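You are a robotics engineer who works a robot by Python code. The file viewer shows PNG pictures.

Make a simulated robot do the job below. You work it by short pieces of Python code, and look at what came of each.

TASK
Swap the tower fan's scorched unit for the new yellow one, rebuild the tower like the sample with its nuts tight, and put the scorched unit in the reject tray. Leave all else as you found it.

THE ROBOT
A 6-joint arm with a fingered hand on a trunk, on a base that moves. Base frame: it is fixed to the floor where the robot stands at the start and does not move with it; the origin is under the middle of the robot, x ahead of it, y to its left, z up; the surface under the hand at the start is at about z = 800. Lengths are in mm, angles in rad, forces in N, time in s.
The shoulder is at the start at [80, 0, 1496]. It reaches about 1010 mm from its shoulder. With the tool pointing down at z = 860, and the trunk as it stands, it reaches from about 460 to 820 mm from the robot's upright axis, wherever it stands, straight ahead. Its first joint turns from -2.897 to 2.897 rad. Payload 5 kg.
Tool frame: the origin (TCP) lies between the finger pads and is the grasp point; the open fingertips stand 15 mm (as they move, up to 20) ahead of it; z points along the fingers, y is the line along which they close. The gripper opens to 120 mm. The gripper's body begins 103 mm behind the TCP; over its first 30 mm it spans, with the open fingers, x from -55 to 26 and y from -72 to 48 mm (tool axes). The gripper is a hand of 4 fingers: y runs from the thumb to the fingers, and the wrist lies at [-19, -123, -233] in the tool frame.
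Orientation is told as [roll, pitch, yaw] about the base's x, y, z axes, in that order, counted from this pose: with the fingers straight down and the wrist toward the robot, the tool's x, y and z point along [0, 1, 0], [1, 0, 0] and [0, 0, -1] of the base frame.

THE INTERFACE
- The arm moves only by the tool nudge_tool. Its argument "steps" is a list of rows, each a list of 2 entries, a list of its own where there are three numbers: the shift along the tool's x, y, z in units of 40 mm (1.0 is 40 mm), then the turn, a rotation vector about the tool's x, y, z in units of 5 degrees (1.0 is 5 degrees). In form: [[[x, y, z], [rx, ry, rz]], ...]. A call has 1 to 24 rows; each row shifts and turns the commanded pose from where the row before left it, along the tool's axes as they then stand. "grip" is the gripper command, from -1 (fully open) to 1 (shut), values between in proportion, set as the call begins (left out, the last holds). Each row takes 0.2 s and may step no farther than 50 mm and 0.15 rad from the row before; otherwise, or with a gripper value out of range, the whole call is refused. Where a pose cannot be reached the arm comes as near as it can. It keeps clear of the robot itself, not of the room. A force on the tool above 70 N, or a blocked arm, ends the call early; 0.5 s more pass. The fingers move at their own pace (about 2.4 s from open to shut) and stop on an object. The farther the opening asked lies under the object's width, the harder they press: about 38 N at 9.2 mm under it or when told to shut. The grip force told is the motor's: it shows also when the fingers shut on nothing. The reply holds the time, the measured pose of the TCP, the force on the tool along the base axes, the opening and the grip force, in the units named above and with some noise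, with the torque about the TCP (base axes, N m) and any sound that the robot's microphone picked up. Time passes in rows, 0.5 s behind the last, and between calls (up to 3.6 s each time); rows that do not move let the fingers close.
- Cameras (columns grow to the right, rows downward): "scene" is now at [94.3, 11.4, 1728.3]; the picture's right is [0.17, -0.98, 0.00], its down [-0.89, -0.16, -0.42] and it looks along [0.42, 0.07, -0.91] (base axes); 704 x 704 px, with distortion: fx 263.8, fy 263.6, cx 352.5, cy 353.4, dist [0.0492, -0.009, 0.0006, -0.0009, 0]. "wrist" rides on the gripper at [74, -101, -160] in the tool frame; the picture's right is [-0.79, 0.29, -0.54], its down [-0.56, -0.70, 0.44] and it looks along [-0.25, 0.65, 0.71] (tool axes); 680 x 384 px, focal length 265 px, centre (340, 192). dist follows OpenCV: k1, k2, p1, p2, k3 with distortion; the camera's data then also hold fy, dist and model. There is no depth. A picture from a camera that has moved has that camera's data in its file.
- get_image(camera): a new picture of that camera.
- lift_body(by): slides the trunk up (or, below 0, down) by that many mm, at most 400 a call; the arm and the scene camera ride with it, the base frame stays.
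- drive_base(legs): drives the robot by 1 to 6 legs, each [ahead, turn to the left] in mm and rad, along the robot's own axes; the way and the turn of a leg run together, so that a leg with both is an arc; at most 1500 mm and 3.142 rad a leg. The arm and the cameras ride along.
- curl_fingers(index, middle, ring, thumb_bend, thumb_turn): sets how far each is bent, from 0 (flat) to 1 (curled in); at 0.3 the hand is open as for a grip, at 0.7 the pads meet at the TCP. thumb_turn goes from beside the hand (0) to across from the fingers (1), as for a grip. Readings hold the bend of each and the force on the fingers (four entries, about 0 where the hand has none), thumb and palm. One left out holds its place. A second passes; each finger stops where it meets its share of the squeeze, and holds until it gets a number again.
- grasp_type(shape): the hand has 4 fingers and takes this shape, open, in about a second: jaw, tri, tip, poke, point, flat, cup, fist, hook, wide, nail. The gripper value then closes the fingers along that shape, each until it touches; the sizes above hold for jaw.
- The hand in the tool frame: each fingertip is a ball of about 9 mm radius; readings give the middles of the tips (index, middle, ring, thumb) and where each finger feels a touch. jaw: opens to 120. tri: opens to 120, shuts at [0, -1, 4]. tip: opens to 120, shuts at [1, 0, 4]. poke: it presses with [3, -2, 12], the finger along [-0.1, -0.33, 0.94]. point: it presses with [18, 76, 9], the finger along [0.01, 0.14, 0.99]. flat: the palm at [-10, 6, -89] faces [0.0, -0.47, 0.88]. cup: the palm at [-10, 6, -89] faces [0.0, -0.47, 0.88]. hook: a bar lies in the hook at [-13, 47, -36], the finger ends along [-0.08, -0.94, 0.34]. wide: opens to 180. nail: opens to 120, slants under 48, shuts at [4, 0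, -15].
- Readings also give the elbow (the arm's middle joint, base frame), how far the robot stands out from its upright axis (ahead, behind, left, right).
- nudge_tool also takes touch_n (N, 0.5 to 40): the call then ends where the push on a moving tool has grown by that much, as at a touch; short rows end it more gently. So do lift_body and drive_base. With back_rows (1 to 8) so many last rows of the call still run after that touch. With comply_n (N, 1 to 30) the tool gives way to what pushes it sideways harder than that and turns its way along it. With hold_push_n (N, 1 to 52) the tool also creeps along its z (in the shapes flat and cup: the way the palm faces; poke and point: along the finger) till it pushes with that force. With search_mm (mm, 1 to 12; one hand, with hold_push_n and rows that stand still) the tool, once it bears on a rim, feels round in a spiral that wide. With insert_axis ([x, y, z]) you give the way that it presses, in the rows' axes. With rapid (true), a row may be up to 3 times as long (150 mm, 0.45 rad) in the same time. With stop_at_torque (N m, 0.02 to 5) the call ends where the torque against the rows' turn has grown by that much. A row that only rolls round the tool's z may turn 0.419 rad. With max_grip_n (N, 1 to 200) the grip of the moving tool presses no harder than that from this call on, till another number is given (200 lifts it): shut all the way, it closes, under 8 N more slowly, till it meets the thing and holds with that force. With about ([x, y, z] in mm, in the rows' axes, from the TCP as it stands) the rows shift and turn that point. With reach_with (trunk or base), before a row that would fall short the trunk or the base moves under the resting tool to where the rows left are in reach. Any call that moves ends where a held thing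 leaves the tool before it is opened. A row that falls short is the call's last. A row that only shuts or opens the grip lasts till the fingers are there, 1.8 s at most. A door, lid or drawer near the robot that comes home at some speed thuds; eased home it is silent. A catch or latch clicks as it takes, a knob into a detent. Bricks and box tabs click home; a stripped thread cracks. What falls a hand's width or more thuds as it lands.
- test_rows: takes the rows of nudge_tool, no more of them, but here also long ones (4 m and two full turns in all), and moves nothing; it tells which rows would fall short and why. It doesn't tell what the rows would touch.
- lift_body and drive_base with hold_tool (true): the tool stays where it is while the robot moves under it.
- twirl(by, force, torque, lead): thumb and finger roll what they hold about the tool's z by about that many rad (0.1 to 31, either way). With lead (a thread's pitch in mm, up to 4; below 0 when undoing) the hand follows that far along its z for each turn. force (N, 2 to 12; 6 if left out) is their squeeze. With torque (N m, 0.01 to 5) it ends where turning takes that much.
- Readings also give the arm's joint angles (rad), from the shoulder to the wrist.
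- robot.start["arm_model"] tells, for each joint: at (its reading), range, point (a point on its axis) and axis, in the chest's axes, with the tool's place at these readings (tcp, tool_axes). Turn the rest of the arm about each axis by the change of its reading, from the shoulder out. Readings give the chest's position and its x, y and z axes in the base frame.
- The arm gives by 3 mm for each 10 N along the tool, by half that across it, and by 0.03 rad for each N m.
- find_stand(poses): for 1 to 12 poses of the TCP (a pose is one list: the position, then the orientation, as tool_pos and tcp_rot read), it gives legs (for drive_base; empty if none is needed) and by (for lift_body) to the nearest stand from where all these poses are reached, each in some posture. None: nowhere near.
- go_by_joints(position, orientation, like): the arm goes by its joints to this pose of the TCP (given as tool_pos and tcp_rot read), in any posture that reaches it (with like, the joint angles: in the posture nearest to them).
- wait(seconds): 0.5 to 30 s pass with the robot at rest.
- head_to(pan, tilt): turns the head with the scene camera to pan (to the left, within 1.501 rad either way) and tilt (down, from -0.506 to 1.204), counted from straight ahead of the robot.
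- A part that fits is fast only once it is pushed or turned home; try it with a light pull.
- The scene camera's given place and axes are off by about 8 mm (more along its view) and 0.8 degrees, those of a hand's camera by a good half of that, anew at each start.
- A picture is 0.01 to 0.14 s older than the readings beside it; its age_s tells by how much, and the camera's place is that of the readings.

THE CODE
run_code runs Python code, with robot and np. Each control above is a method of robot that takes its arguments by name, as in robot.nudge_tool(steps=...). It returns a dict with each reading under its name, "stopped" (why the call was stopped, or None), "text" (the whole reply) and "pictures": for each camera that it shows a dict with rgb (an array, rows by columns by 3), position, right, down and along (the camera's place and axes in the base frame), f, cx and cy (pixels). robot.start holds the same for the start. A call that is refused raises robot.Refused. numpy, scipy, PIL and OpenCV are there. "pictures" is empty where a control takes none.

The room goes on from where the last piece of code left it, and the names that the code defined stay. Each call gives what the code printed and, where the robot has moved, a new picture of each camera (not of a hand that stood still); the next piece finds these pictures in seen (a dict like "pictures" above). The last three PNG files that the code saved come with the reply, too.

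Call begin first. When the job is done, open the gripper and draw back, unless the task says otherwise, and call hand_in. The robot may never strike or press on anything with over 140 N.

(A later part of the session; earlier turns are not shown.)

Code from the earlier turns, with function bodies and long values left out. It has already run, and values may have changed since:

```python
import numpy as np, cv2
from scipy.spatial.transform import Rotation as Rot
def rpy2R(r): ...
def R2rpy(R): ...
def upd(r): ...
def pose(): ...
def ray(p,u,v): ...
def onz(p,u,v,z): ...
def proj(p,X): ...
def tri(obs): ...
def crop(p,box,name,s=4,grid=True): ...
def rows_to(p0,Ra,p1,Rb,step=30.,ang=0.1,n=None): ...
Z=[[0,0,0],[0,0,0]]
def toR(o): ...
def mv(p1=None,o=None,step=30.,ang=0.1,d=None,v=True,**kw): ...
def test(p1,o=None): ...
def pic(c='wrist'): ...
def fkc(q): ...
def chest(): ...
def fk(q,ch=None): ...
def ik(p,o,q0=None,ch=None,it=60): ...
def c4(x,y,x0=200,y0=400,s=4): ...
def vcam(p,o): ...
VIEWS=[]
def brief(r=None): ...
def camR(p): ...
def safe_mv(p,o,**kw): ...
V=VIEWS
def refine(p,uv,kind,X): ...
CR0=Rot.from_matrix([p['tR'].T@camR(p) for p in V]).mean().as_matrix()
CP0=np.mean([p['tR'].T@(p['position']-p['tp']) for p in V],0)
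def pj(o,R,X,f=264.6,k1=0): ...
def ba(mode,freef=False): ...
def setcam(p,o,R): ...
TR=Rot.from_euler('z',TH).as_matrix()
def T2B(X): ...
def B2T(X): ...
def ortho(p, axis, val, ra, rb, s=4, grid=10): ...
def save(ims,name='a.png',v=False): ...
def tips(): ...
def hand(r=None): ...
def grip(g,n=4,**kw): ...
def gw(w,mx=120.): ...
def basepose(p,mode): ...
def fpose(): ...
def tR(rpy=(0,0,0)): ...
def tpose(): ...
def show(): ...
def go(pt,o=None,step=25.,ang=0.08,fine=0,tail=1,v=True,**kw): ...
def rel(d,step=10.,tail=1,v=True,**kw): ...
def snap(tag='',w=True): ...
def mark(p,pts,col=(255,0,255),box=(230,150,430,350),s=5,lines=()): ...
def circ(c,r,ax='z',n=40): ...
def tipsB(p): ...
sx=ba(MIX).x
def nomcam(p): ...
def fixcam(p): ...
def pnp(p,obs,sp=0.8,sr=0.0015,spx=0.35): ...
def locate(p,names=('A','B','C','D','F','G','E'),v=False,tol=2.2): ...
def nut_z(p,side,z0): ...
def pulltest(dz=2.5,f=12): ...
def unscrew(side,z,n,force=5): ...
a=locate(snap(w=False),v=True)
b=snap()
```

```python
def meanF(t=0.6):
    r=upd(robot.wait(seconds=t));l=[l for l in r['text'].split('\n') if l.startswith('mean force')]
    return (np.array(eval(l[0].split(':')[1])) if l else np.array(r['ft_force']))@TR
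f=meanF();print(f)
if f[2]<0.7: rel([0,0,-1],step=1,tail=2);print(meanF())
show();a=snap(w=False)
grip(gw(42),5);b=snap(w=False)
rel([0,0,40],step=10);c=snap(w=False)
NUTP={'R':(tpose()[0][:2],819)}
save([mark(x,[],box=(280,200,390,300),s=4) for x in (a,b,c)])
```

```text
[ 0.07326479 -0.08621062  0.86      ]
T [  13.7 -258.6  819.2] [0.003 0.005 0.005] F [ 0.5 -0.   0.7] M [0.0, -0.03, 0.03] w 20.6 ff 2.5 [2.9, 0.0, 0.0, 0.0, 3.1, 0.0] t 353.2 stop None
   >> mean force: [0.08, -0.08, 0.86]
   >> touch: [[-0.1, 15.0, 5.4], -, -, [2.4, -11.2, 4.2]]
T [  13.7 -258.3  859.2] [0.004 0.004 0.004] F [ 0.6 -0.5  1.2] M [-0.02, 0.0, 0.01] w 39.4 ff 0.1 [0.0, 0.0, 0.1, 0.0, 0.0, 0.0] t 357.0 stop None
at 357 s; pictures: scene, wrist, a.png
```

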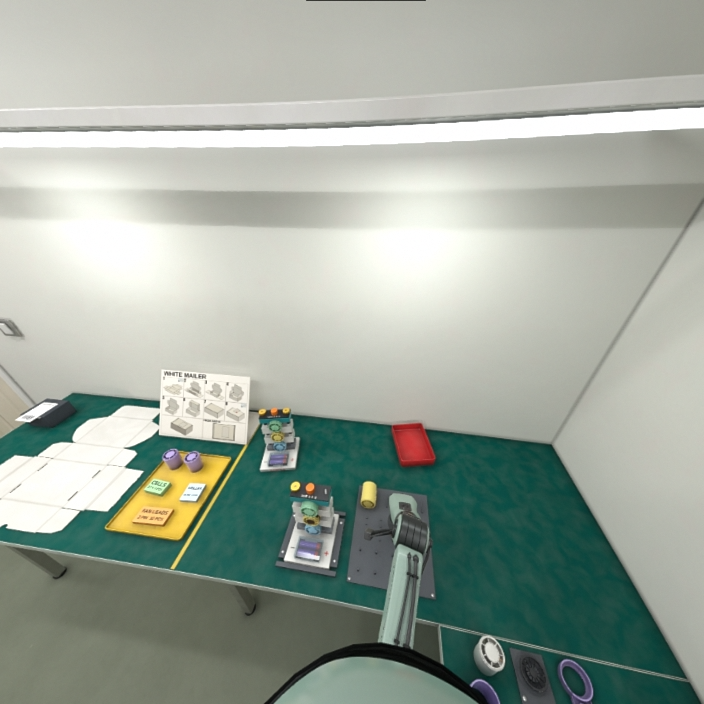

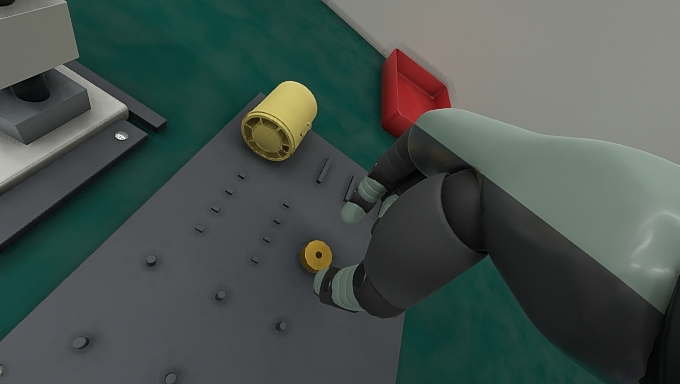

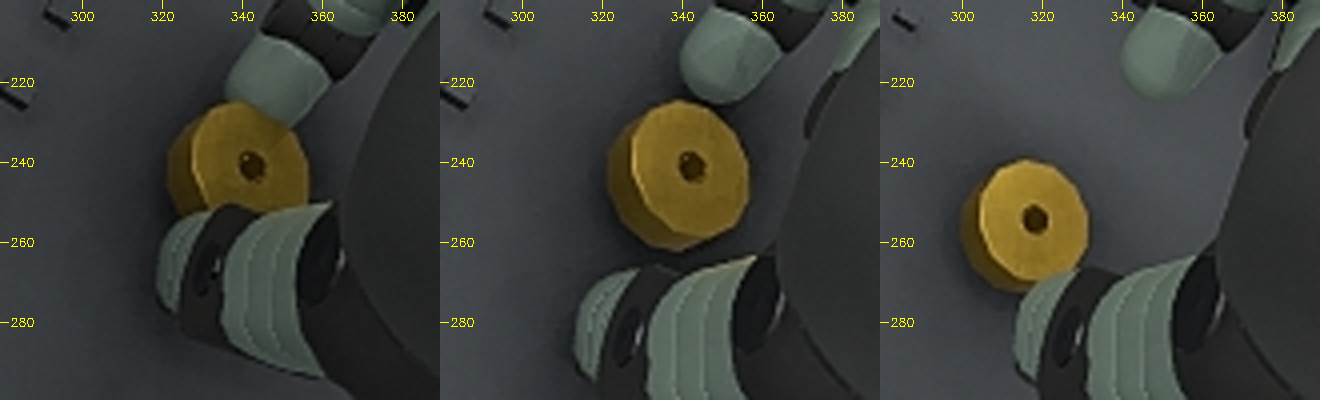

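```python
grip(gw(46),1)
go([10,-250,1075],[0,0,0],step=30,v=False)
go([0,46,1070],[0,0,0],step=30,v=False)
go([-.5,45.8,1045],[0,0,0],step=10,fine=2)
go([-.5,45.8,1024],[0,0,0],step=5,touch_n=5,fine=1)
def meanM(n=5):
    return np.mean([upd(robot.wait(seconds=0.5))['wrist_torque'] for i in range(n)],0).round(3)
print(meanM())
grip(1,8,max_grip_n=12);show();a=locate(snap(w=False),v=True);print(meanM())
tl=[a]
for i in range(5):
    r=upd(robot.nudge_tool(steps=[[[0,0,0],[0,0,-0.8]],Z]));print(tpose()[1].round(3),meanM(4),r['width']);tl.append(snap(w=False))
save([np.hstack([mark(x,[],box=(300,210,380,275),s=5) for x in tl[i:i+3]]) for i in (0,3)],v=True)
```

```text
T [  -0.7   46.9 1044.8] [-0.004  0.003  0.004] F [0.2 0.1 0.1] M [-0.01, 0.01, 0.01] w 43.0 ff 0.1 [0.0, 0.1, 0.1, 0.0, 0.0, 0.0] t 364.5 stop None
T [   0.4   44.8 1024.1] [ 0.005 -0.004 -0.005] F [0.  0.  0.7] M [0.0, 0.03, 0.0] w 43.0 ff 0.0 [0.1, 0.1, 0.0, 0.0, 0.0, 0.0] t 366.6 stop None
[-0.002  0.004  0.002]
T [  -0.7   45.4 1025.1] [ 0.005 -0.004 -0.004] F [-4.1 -1.2 12.6] M [0.1, -0.08, -0.07] w 15.9 ff 11.6 [0.0, 0.0, 0.1, 0.0, 0.0, 0.1] t 371.8 stop None
   >> mean force: [-0.49, -0.54, 2.25]
locate ['C', 'D', 'G'] [ 0.1   0.34 -0.05] [ 0.4  0.  -0.2] [[-0.1, 0.0], [0.1, -0.2], [0.0, 0.2]]
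[-0.008  0.006  0.014]
[ 0.005 -0.005  0.061] [ 0.002  0.035 -0.055] 15.8
[ 0.005 -0.006  0.136] [-0.02   0.132  0.032] 15.5
[ 0.005 -0.003  0.201] [-0.025  0.032  0.01 ] 15.0
[ 0.007 -0.005  0.277] [ 0.005  0.    -0.015] 15.5
[ 0.005 -0.008  0.346] [-0.06   0.032  0.008] 15.3
at 389 s; pictures: scene, wrist, a.png
```

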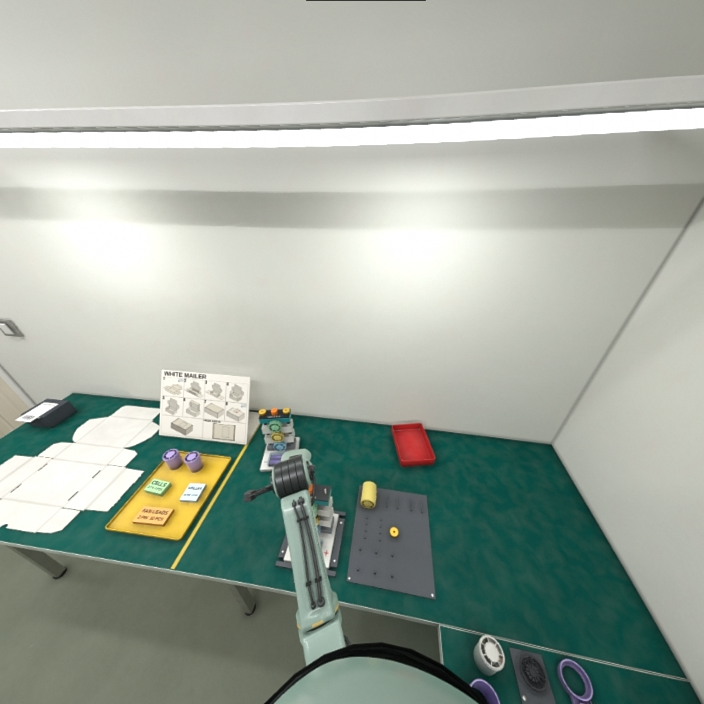

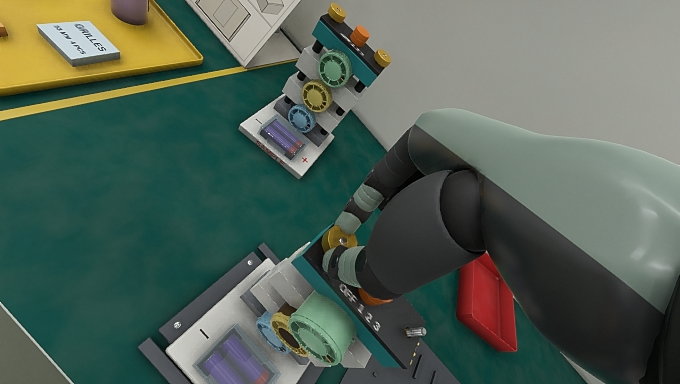

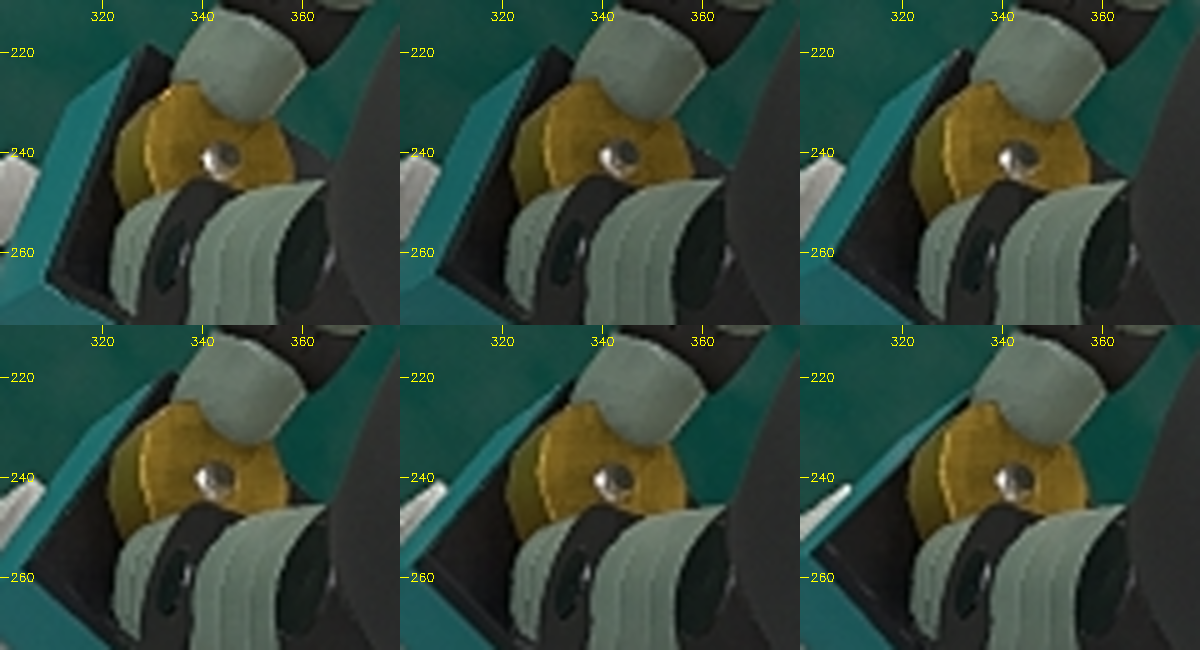

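```python
grip(gw(42),4,max_grip_n=200)
go([-.5,45.8,1025],[0,0,0],fine=1)
z=1025
z,o=unscrew('L',z,3)
save([mark(x,[],lines=[circ([-.6,45.8,1025],13.2)],box=(290,200,390,290),s=4) for x in o])
```

```text
T [  -1.3   45.5 1025.2] [-0.002 -0.001 -0.   ] F [-0.3 -0.1  0.2] M [-0.02, -0.01, 0.0] w 40.7 ff 0.1 [0.0, 0.1, 0.1, 0.1, 0.0, 0.0] t 393.2 stop None
['fingers rolled: -1.396', 'strokes: 2', 'stopped: it turns too hard, or the strokes slip, at about 0.17 N m'] 25.4
nut z 1026.1 [-0.7 -1.3] [  -1.2   45.5 1025.1]
['fingers rolled: -1.326', 'strokes: 2', 'stopped: it turns too hard, or the strokes slip, at about 0.27 N m'] 21.4
nut z 1027.5 [-0.1 -0.2] [  -0.9   46.5 1024.2]
['fingers rolled: -1.1', 'strokes: 2', 'stopped: it turns too hard, or the strokes slip, at about 0.22 N m'] 24.5
nut z 1027.8 [0.  0.1] [  -0.9   45.7 1024.2]
at 421 s; pictures: scene, wrist, a.png
```

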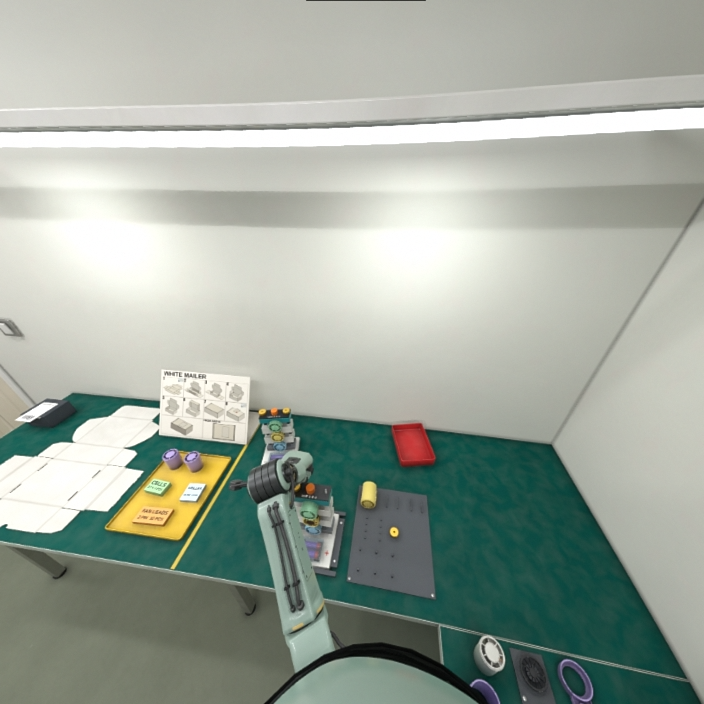

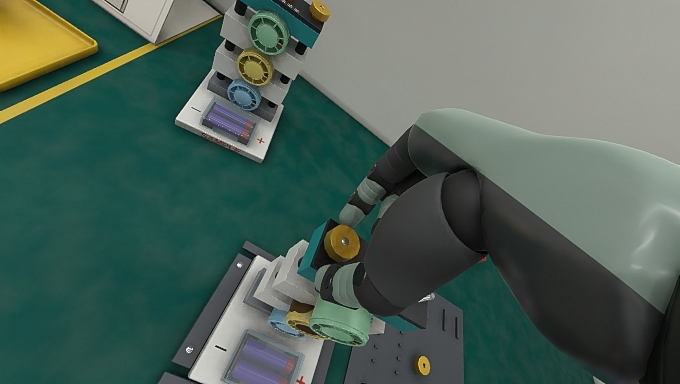

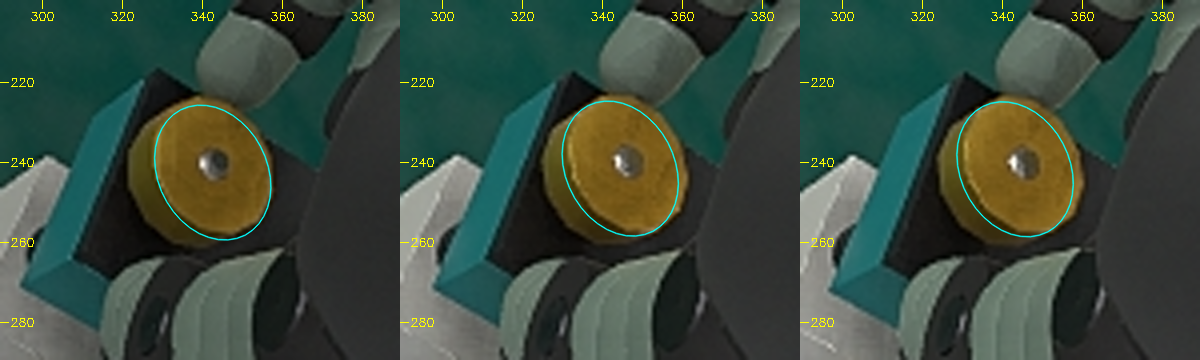

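```python
rel([0,0,8],v=False)
go([-.5,45.8,1027.5],[0,0,0],fine=1)
def unscrew(side,z,n,force=5,off=0):
    out=[]
    for k in range(n):
        r=upd(robot.twirl(by=-12.5,force=force));print([l for l in r['text'].split('\n') if l.startswith(('fingers rolled','strokes','stopped','mean'))],r['width'])
        grip(gw(38),2);c=locate(snap(w=False));z,e=nut_z(c,side,z+1);print('nut z',z,e,tpose()[0].round(1));out.append(c)
    return z,out
z,o=unscrew('L',z,2)
save([mark(x,[],lines=[circ([-.6,45.8,1025],13.2)],box=(290,200,390,290),s=4) for x in o])
```

```text
T [  -1.4   45.5 1026.6] [0.004 0.002 0.006] F [ 0.1 -0.1  0.3] M [-0.02, 0.01, 0.01] w 36.0 ff 0.0 [0.0, 0.0, 0.1, 0.0, 0.0, 0.0] t 423.0 stop None
['mean force: [1.75, 0.46, 0.03]', 'fingers rolled: -3.526', 'strokes: 5', 'stopped: it turns too hard, or the strokes slip, at about 0.18 N m'] 19.4
nut z 1028.7 [0.1 0.1] [  -0.2   45.6 1027.3]
['mean force: [2.15, 0.07, 0.37]', 'fingers rolled: -1.937', 'strokes: 3', 'stopped: it turns too hard, or the strokes slip, at about 0.14 N m'] 21.1
nut z 1027.4 [-0.2 -0.4] [  -1.4   47.7 1025.2]
at 448 s; pictures: scene, wrist, a.png
```

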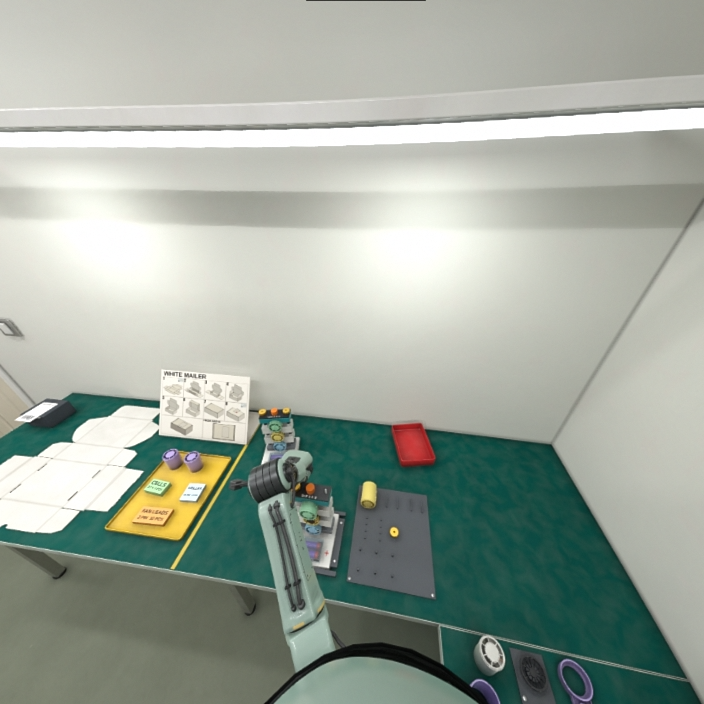

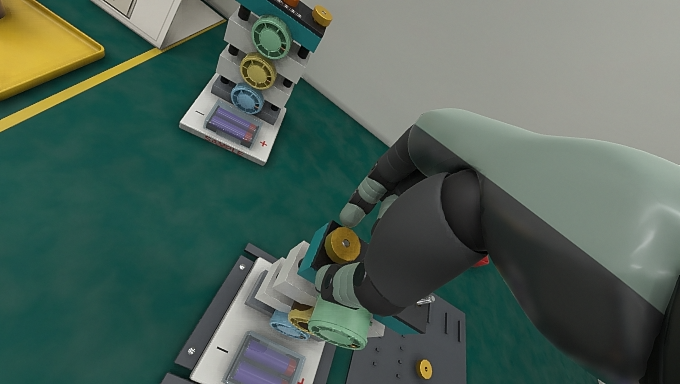

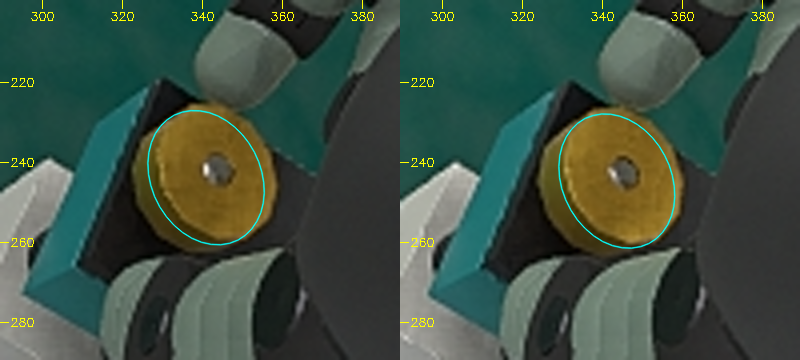

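```python
MP=CP0+CR0@sx[:3];MR=CR0@Rot.from_rotvec(sx[3:6]).as_matrix()
def vpose(p):
    R=camR(p)@MR.T;return B2T(p['position']-R@MP),R2rpy(TR.T@R)
for x in VIEWS[-24:]:
    locate(x);print(vpose(x)[0].round(1),vpose(x)[1].round(3),'fk',B2T(x['fk'][0]).round(1),'tool',B2T(x['tp']).round(1))
```

```text
[  -1.5  -46.9 1024.3] [-0.001  0.001 -0.001] fk [  -0.2  -46.5 1024.3] tool [  -0.7  -46.4 1024.9]
[  -1.   -46.9 1024.4] [ 0.002 -0.    -0.001] fk [   0.1  -46.8 1024.1] tool [  -0.9  -46.9 1025.8]
[  -1.6  -46.6 1027.4] [ 0.002 -0.    -0.001] fk [  -0.6  -46.  1027.3] tool [   0.2  -45.7 1027.6]
[  -1.5  -47.1 1027.7] [ 0.002 -0.    -0.002] fk [  -0.6  -47.1 1027.9] tool [   0.1  -46.2 1027.8]
[  -1.2  -47.5 1027.1] [ 0.002 -0.    -0.001] fk [  -0.5  -46.5 1027.2] tool [  -1.2  -48.6 1027.8]
[  -1.1  -47.4 1028. ] [ 0.002 -0.    -0.001] fk [   0.   -46.3 1028.8] tool [   0.4  -47.2 1028.6]
[  -2.2  -47.3 1027.7] [ 0.002 -0.001 -0.001] fk [  -1.4  -47.4 1027.3] tool [  -3.2  -47.8 1029. ]
[  -2.4  -46.3 1036.6] [ 0.002 -0.001 -0.001] fk [  -1.3  -45.7 1037. ] tool [  -2.5  -45.6 1036.5]
[  -1.9  -46.4 1070.7] [ 0.002 -0.001 -0.   ] fk [  -1.5  -45.3 1070.2] tool [  -1.   -46.9 1071.7]
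[  15.  -260.2  846.5] [0.003 0.004 0.005] fk [  15.  -259.4  845.8] tool [  16.2 -260.2  846.7]
[  13.9 -259.1  819.4] [0.003 0.005 0.005] fk [  13.7 -258.6  819.2] tool [  14.8 -259.   819.4]
[  14.1 -259.   819.3] [0.003 0.005 0.005] fk [  13.9 -258.7  819.2] tool [  14.9 -259.   819.2]
[  14.1 -259.1  859.4] [0.004 0.005 0.004] fk [  13.7 -258.3  859.2] tool [  14.8 -259.   860.4]
[  -0.9   45.7 1024.8] [ 0.005 -0.004 -0.005] fk [  -0.7   45.4 1025.1] tool [  -1.3   46.  1024.4]
[  -0.9   45.  1024.9] [ 0.005 -0.005  0.061] fk [  -0.6   44.4 1024.8] tool [  -1.7   46.2 1025.6]
[  -0.8   45.6 1025. ] [ 0.006 -0.006  0.139] fk [  -0.9   46.3 1026. ] tool [  -1.5   46.3 1026. ]
[  -1.1   45.3 1025. ] [ 0.006 -0.004  0.208] fk [  -1.8   45.5 1024.6] tool [  -1.5   46.2 1025.8]
[  -0.4   45.2 1025.3] [ 0.005 -0.004  0.277] fk [  -1.4   46.1 1025.1] tool [   0.5   45.6 1024.6]
[  -0.1   45.3 1025.1] [ 0.005 -0.006  0.345] fk [  -0.5   45.7 1025.6] tool [  -0.5   45.4 1025.6]
[  -1.4   45.4 1024.4] [-0.002 -0.001 -0.001] fk [  -1.2   45.5 1025.1] tool [  -1.    44.8 1024.4]
[  -2.    45.9 1022.8] [-0.002 -0.001 -0.001] fk [  -0.9   46.5 1024.2] tool [  -1.2   47.7 1022.7]
[  -1.7   45.3 1023.5] [-0.002 -0.001 -0.002] fk [  -0.9   45.7 1024.2] tool [  -1.6   45.5 1023.9]
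[  -0.9   45.3 1026.4] [ 0.003 -0.     0.005] fk [  -0.2   45.6 1027.3] tool [  -1.8   45.9 1027. ]
[  -1.1   47.4 1025.7] [ 0.007 -0.002  0.009] fk [  -1.4   47.7 1025.2] tool [  -0.6   47.3 1026.3]
at 448 s; pictures: none, as the robot has not moved
```

```python
def settle(pt,o=(0,0,0),tol=0.6,n=4,names=('A','B','C','D','F','G','E')):
    # picture-based trimming of the tool pose
    for k in range(n+1):
        c=locate(snap(w=False),names);p,oo=vpose(c);e=np.array(pt)-p
        Ra=tR(oo);Rb=tR(o);ae=Rot.from_matrix(Ra.T@Rb).magnitude()
        if (np.abs(e).max()<tol and ae<0.006) or k==n: break
        upd(robot.nudge_tool(steps=rows_to(T2B(p),Ra,T2B(p+0.8*e),Rb,5,0.05)+[Z]))
    print('settled',k,p.round(1),oo.round(3));return c
c=settle([-0.2,45.8,1028])
z,o=unscrew('L',1028,2,force=4)
save([mark(x,[],lines=[circ([-.6,45.8,1025],13.2)],box=(290,200,390,290),s=4) for x in [c]+o])
```

```text
settled 3 [  -0.4   45.5 1028.4] [-0.    -0.001  0.002]
['mean force: [0.43, -0.02, 0.17]', 'fingers rolled: -8.273', 'strokes: 12'] 21.5
nut z 1030.6 [-0.2 -0.4] [   0.2   46.2 1030.1]
['mean force: [0.86, 0.23, -0.1]', 'fingers rolled: -9.076', 'strokes: 12'] 15.6
nut z 1031.1 [-0.1 -0.1] [   0.1   46.2 1030.1]
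at 509 s; pictures: scene, wrist, a.png
```

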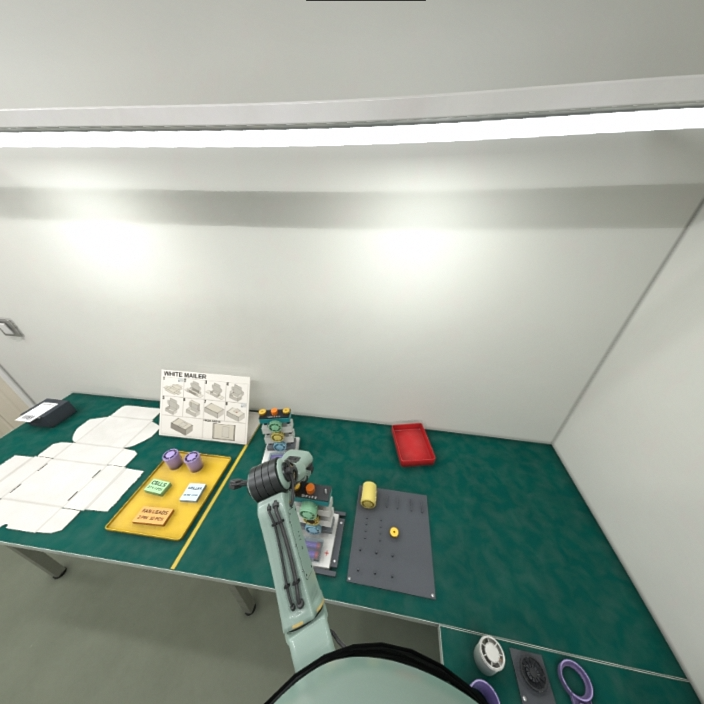

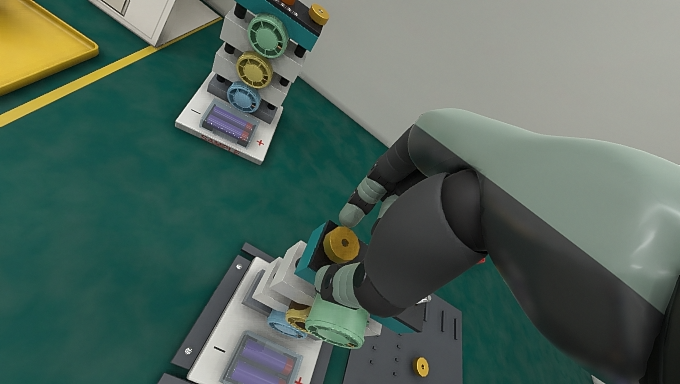

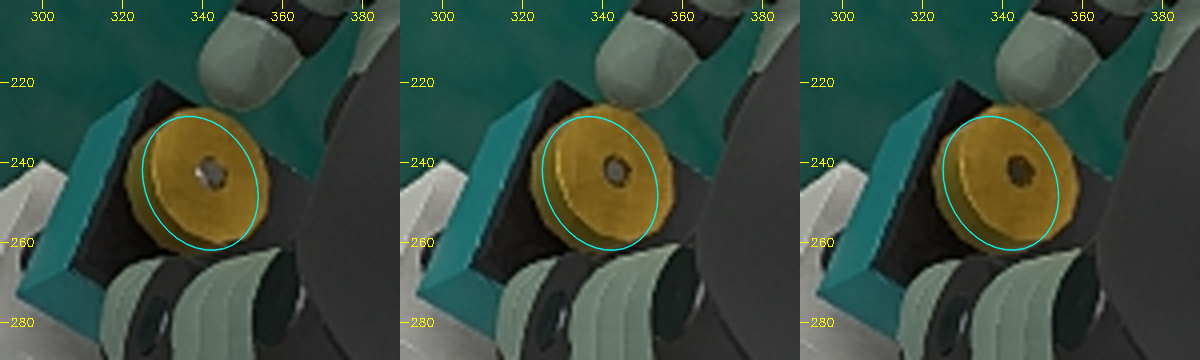

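```python
z,o=unscrew('L',1030,1,force=4)
c=settle([-0.4,45.8,1029.5],tol=0.9)
grip(1,8,max_grip_n=4);show();a=locate(snap(w=False))
for k in range(3): rel([0,0,3],step=1.5,tail=2)
b=locate(snap(w=False))
save([mark(x,[],lines=[circ([-.6,45.8,1030.5],13.2)],box=(290,200,390,290),s=4) for x in (c,a,b)])
```

```text
['mean force: [0.38, 0.02, -0.06]', 'fingers rolled: -8.727', 'strokes: 12'] 23.0
nut z 1031.7 [-0.3 -0.5] [   0.1   46.2 1030.1]
settled 1 [  -0.6   45.6 1029.2] [-0.    -0.002  0.001]
T [  -0.1   45.8 1029.7] [-0.001 -0.002  0.003] F [2.3 0.5 1.1] M [0.04, -0.04, 0.01] w 21.2 ff 4.1 [4.8, 0.0, 0.0, 0.0, 2.8, 0.0] t 539.9 stop None
   >> mean force: [1.39, 0.23, 0.14]
   >> touch: [[2.8, 13.4, 4.6], -, -, [-1.9, -13.2, 2.8]]
T [  -0.2   45.3 1033. ] [-0.001 -0.002 -0.   ] F [ 1.4 -0.1 -0.7] M [0.01, -0.03, 0.01] w 20.9 ff 3.6 [4.7, 0.0, 0.0, 0.0, 2.5, 0.0] t 541.4 stop None
   >> mean force: [0.91, -0.05, -0.87]
   >> touch: [[2.4, 12.9, 5.2], -, -, [-2.1, -13.2, 3.5]]
T [   0.1   46.  1036.3] [-0.001 -0.003  0.004] F [ 0.8 -0.5 -1.4] M [0.0, 0.0, 0.01] w 20.9 ff 3.8 [3.8, 0.1, 0.0, 0.1, 3.0, 0.0] t 542.3 stop None
   >> mean force: [0.88, -0.12, -1.06]
   >> touch: [[2.9, 12.9, 4.9], -, -, [-2.3, -13.0, 2.9]]
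T [   0.2   45.6 1039.5] [-0.002 -0.003  0.002] F [ 0.5 -1.4 -1. ] M [0.0, 0.01, 0.01] w 20.9 ff 4.1 [3.9, 0.0, 0.0, 0.1, 2.8, 0.0] t 543.2 stop None
   >> mean force: [1.4, 0.21, -0.94]
   >> touch: [[2.3, 13.6, 5.4], -, -, [-2.1, -12.8, 3.4]]
at 543 s; pictures: scene, wrist, a.png
```

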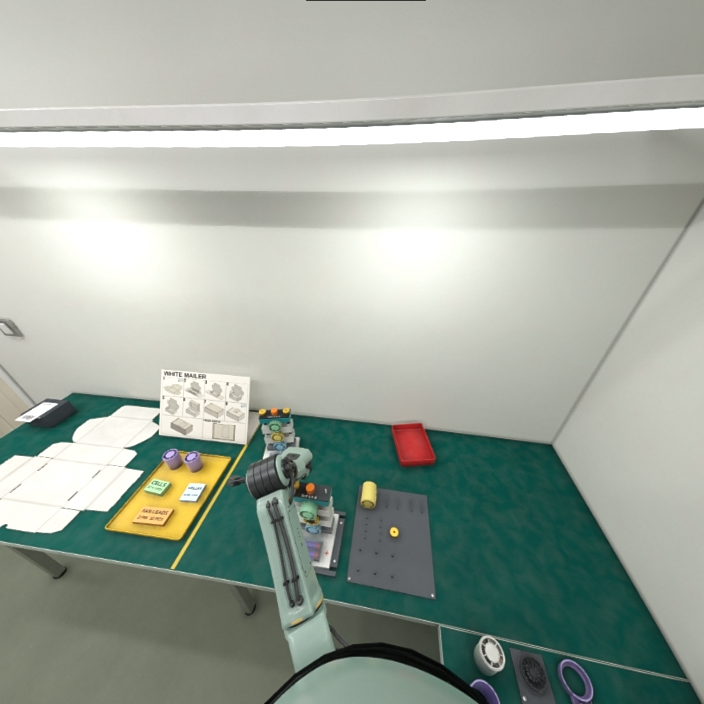

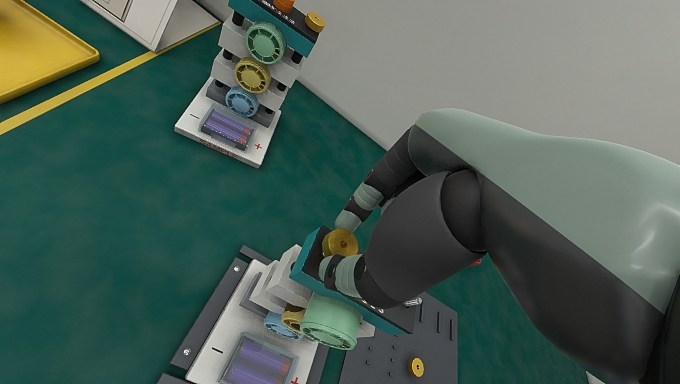

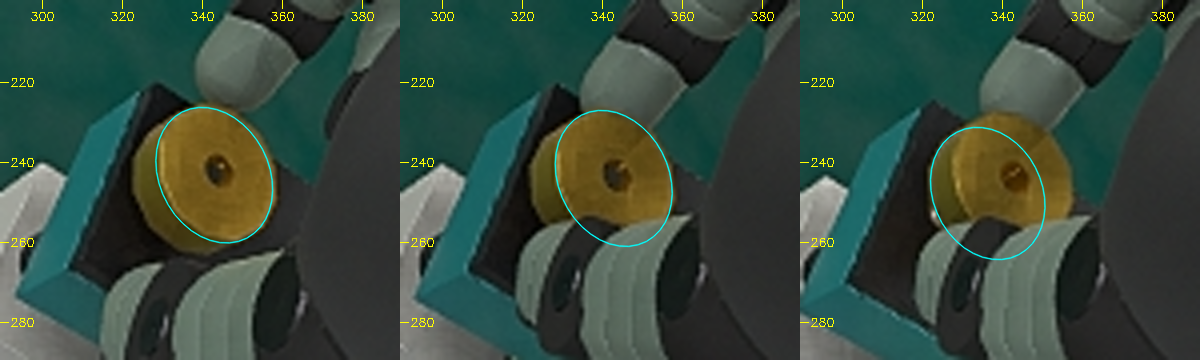

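```python
rel([0,0,12],step=3);rel([0,0,25],step=8)
a=locate(snap(w=False),v=True)
go([15,-320,1075],[0,0,0],step=25)
go([15,-320,830],[0,0,0],step=25,fine=1)
b=snap(w=False)
r=rel([0,0,-14],step=1,touch_n=1.5,tail=0);print(meanF())
c=snap(w=False)
save([mark(a,[],lines=[circ([-.6,45.8,1026.5],2.5)],box=(280,200,380,300),s=4)]+[mark(x,[],box=(280,200,380,300),s=4) for x in (b,c)])
```

```text
T [  -0.6   45.7 1052.6] [-0.001 -0.004  0.001] F [0.5 0.7 0.5] M [0.02, 0.02, 0.0] w 20.9 ff 3.2 [3.7, 0.0, 0.0, 0.0, 3.5, 0.0] t 544.6 stop None
   >> touch: [[2.3, 13.0, 5.2], -, -, [-1.9, -12.7, 3.7]]
T [  -1.    45.7 1076.8] [-0.001 -0.002  0.001] F [-0.4  0.6 -0.5] M [-0.03, -0.01, 0.01] w 20.9 ff 4.3 [3.7, 0.1, 0.0, 0.1, 3.4, 0.0] t 545.7 stop None
   >> touch: [[2.3, 13.0, 5.4], -, -, [-0.4, -12.8, 3.8]]
locate ['C', 'D', 'G'] [ 0.54  0.48 -0.14] [ 0.6 -0.5  0.3] [[-0.0, -0.1], [0.1, -0.1], [-0.1, 0.1]]
T [  12.9 -322.1 1073.5] [-0.002  0.006 -0.005] F [ 0.4 -0.7 -0.5] M [-0.01, 0.0, 0.01] w 20.8 ff 4.0 [3.3, 0.0, 0.1, 0.1, 3.3, 0.0] t 549.5 stop None
   >> touch: [[1.9, 13.0, 4.4], -, -, [-0.7, -13.9, 4.5]]
T [  13.9 -319.5  829.3] [ 0.003 -0.003 -0.002] F [ 0.1 -0.9  0. ] M [-0.02, 0.01, -0.02] w 21.0 ff 4.1 [3.2, 0.0, 0.0, 0.0, 3.1, 0.0] t 552.6 stop None
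   >> touch: [[1.7, 12.9, 5.0], -, -, [-0.7, -13.9, 3.8]]
T [  14.3 -320.5  821.4] [ 0.003 -0.004 -0.004] F [-0.  -0.3  0.6] M [0.0, 0.0, -0.03] w 21.2 ff 4.5 [4.3, 0.1, 0.0, 0.1, 3.5, 0.0] t 555.1 stop stopped in row 10: the force on the tool changed by as much as was asked; the commanded pose now lies on the row's line, as far along as the tool got
   >> touch: [[3.3, 14.1, 7.4], -, -, [-0.1, -13.4, 3.5]]
   >> stopped in row 10: the force on the tool changed by as much as was asked; the commanded pose now lies on the row's line, as far along as the tool got
[-0.03424065 -0.29820727  0.65      ]
at 556 s; pictures: scene, wrist, a.png
```

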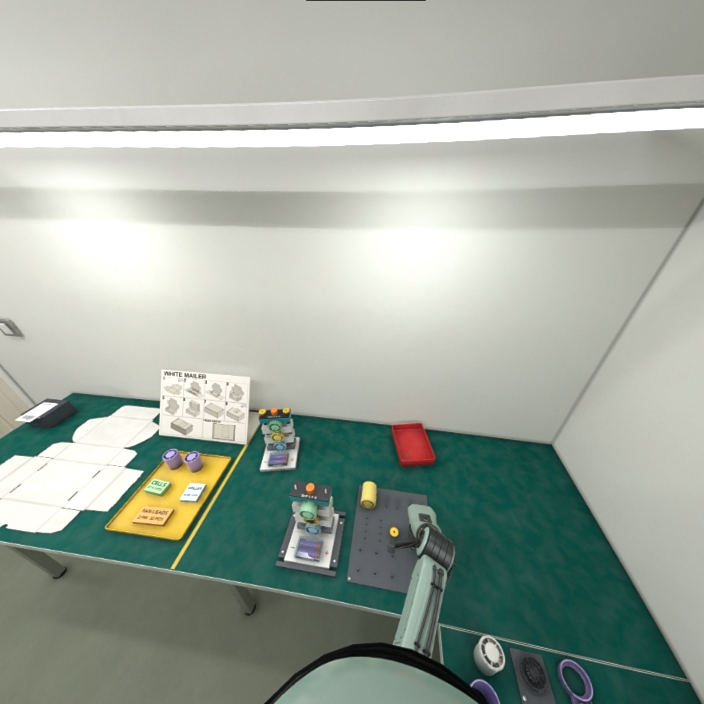

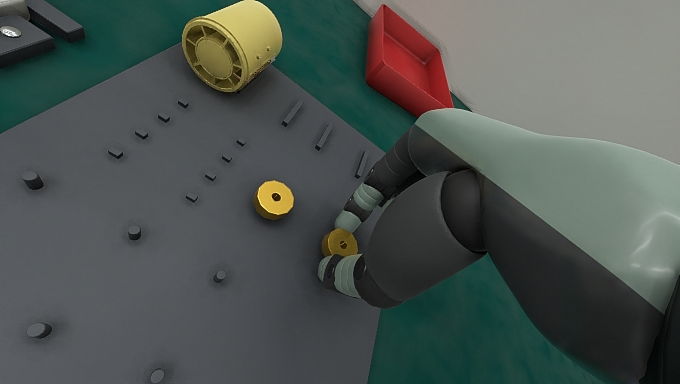

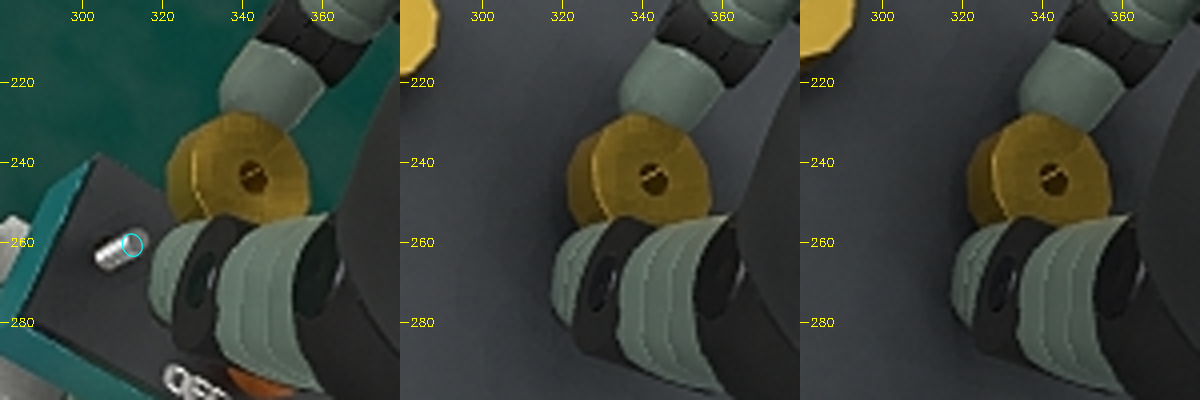

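```python
NUTP['L']=(tpose()[0][:2],821)
grip(gw(42),5);b=snap(w=False)
rel([0,0,40],step=10);c=snap(w=False);NUTV=c
go([15,-300,1000],[0,0,0],step=30,v=False)
go([80,-200,1000],[0,-0.55,1.3],step=30,v=False);d=locate(snap(),v=True)
go([60,-140,1090],[0,-0.2,1.3],step=30,v=False);e=locate(snap(),v=True)
go([0,-80,1075],[0,0,0],step=30,v=False);f=locate(snap(),v=True)
save([ortho(d,'w',-46,(-50,50),(950,1045),s=6),ortho(d,'w',-58,(-50,50),(950,1045),s=6)],'a.png')
save([ortho(x,'z',1010,(-70,70),(-40,40),s=6) for x in (e,f)],'b.png',v=True)
save([mark(x,[],box=(230,170,380,300),s=4) for x in (b,c)],'c.png')
```

```text
T [  13.1 -320.9  859.8] [ 0.002  0.005 -0.003] F [-1.5  0.1  0.3] M [-0.01, -0.02, 0.0] w 41.7 ff 0.1 [0.0, 0.0, 0.1, 0.0, 0.0, 0.0] t 559.9 stop None
locate ['A', 'B', 'F', 'G'] [ 0.34 -0.24  0.25] [-0.1 -0.3 -0.2] [[0.1, -0.0], [0.5, 0.2], [-0.6, -0.2], [-0.0, 0.0]]
locate ['A', 'B', 'C', 'F', 'G', 'E'] [-0.29  0.11 -0.19] [-0.5  0.3 -0.2] [[-0.1, 0.1], [0.3, 0.1], [0.0, 0.7], [-0.5, -0.6], [0.0, 0.1], [0.1, -0.2]]
locate ['A', 'C', 'F', 'G'] [-0.25  0.24 -0.33] [ 0.6 -0.  -0.8] [[-0.1, -0.1], [0.4, 0.0], [-0.8, 0.3], [0.1, -0.2]]
at 572 s; pictures: scene, wrist, a.png, b.png, c.png
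```

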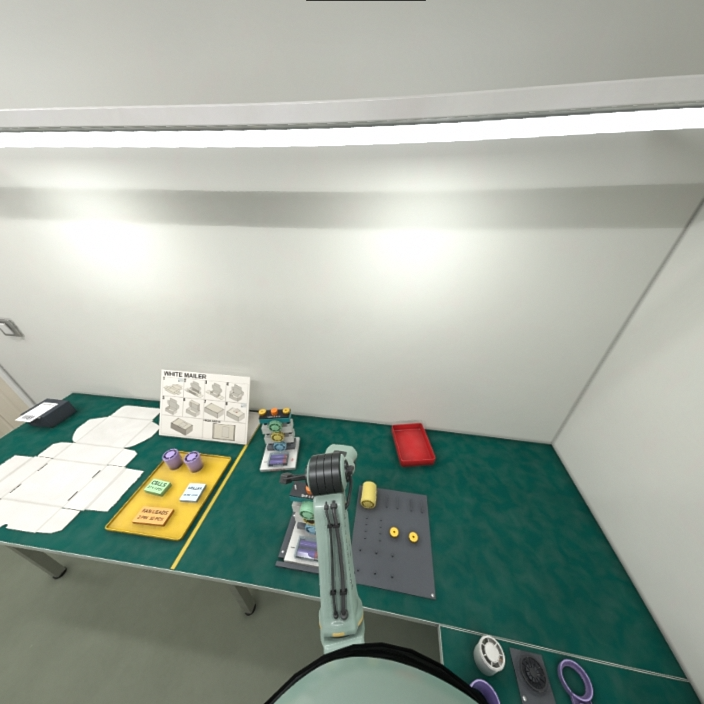

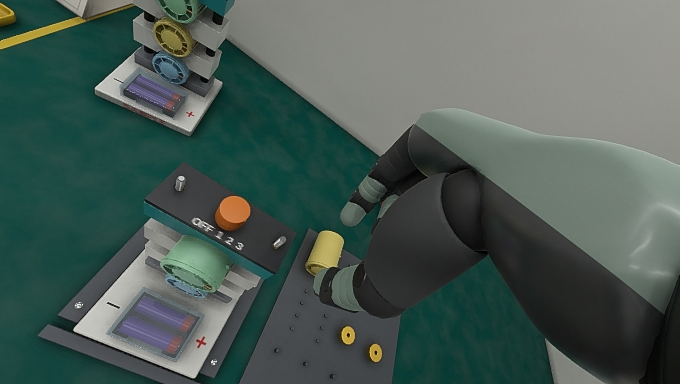

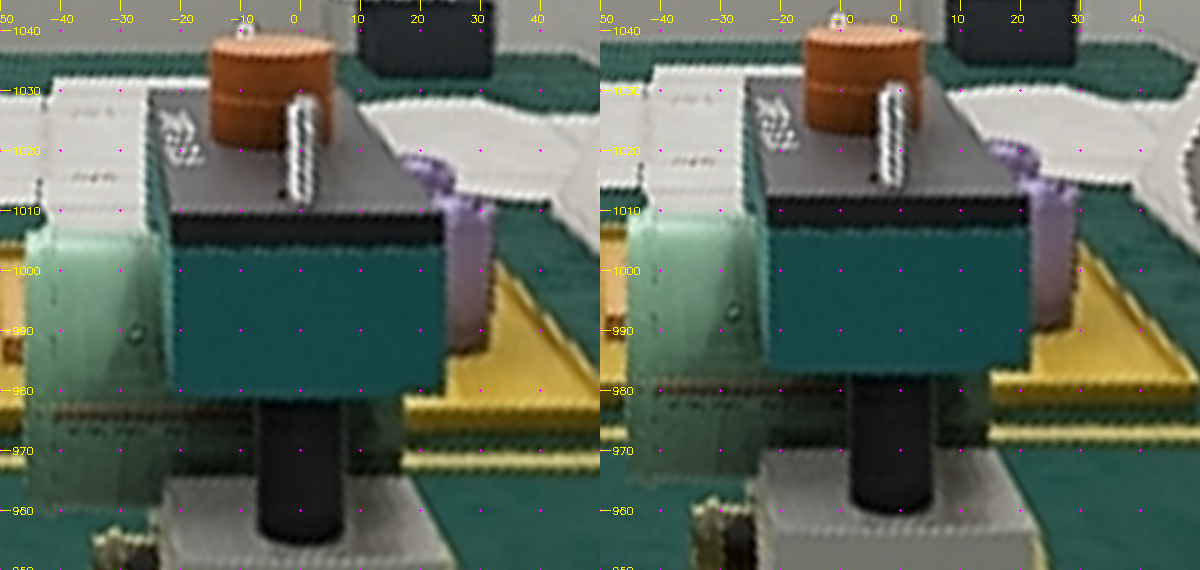

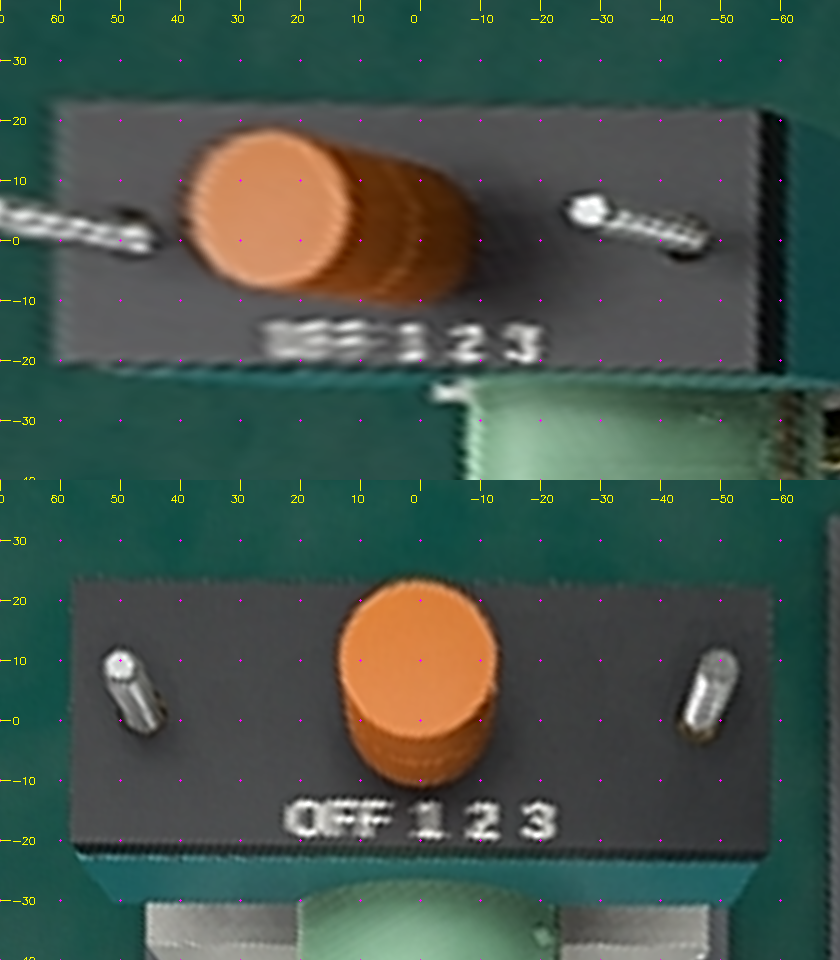

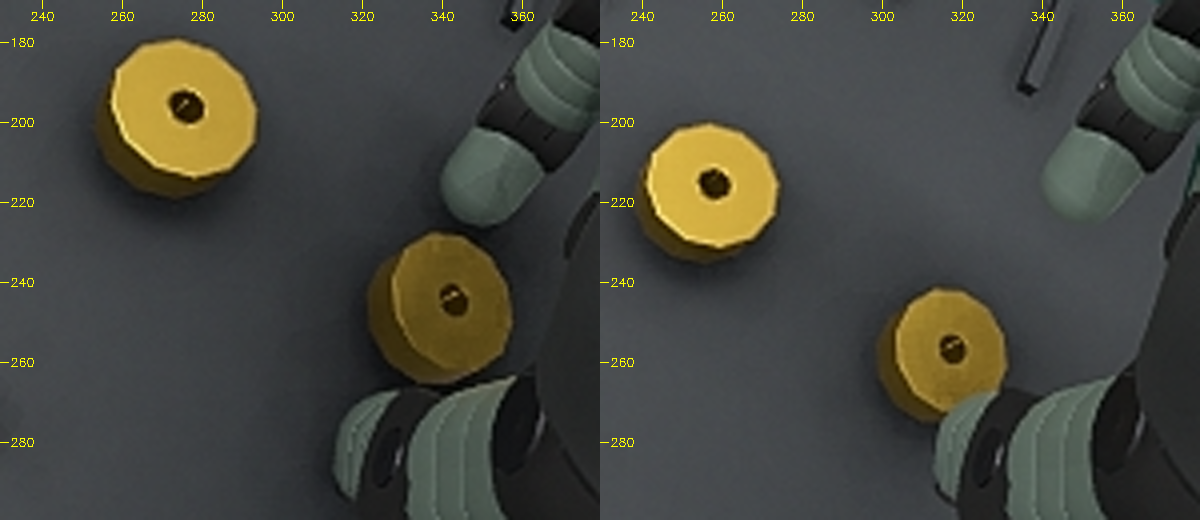

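```python
save([ortho(V[5],'w',-15,(-60,50),(800,1045)),ortho(d,'w',-15,(-60,50),(800,1045))],'a.png')
save([ortho(x,'z',990,(-70,70),(-70,50),s=4) for x in (V[12],f)],'b.png')
```

```text
at 572 s; pictures: a.png, b.png
```

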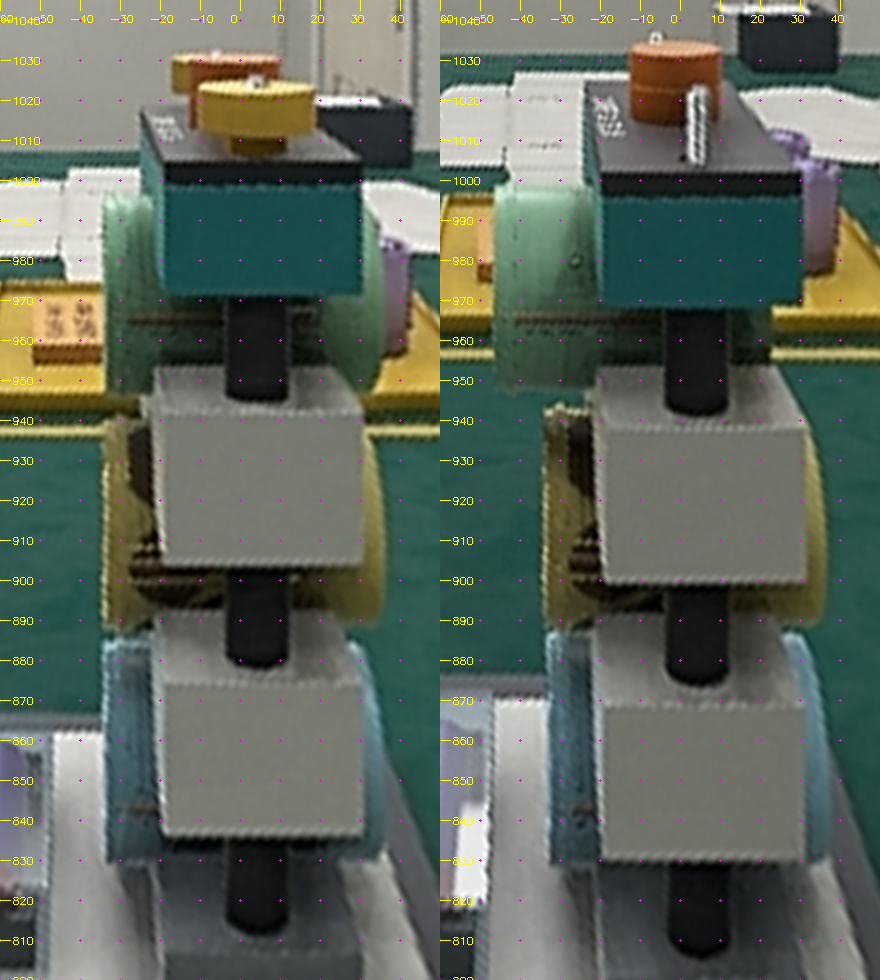

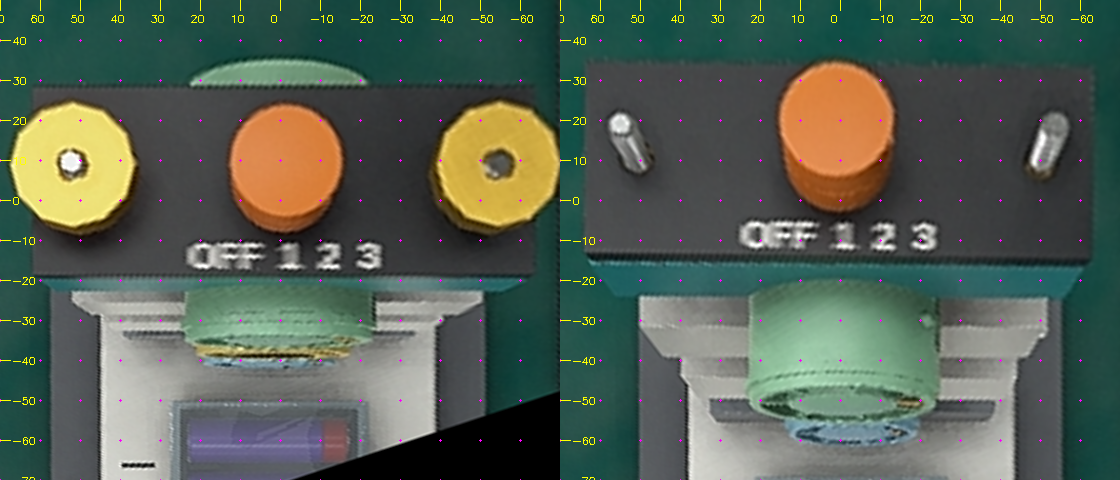

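```python
idx=[i for i,x in enumerate(VIEWS) if i>12 and abs(B2T(x['tp'])[1])<60 and B2T(x['tp'])[2]<1045]
print(idx)
tl=[]
for i in idx:
    x=locate(VIEWS[i]);t=ortho(x,'z',988,(-30,30),(-70,0),s=2.5,grid=20);cv2.putText(t,f'{i} {B2T(x["tp"])[1]:.0f}',(40,50),0,.5,(255,255,255),1);tl.append(t)
while len(tl)%8: tl.append(np.zeros_like(tl[0]))
save([np.hstack(tl[i:i+8]) for i in range(0,len(tl),8)],v=True)
```

```text
[14, 15, 16, 19, 20, 21, 22, 23, 24, 25, 26, 27, 28, 29, 35, 36, 37, 38, 39, 40, 41, 42, 43, 44, 45, 46, 47, 48, 49, 50, 51, 52, 53, 54, 55, 56]
at 572 s; pictures: a.png
```

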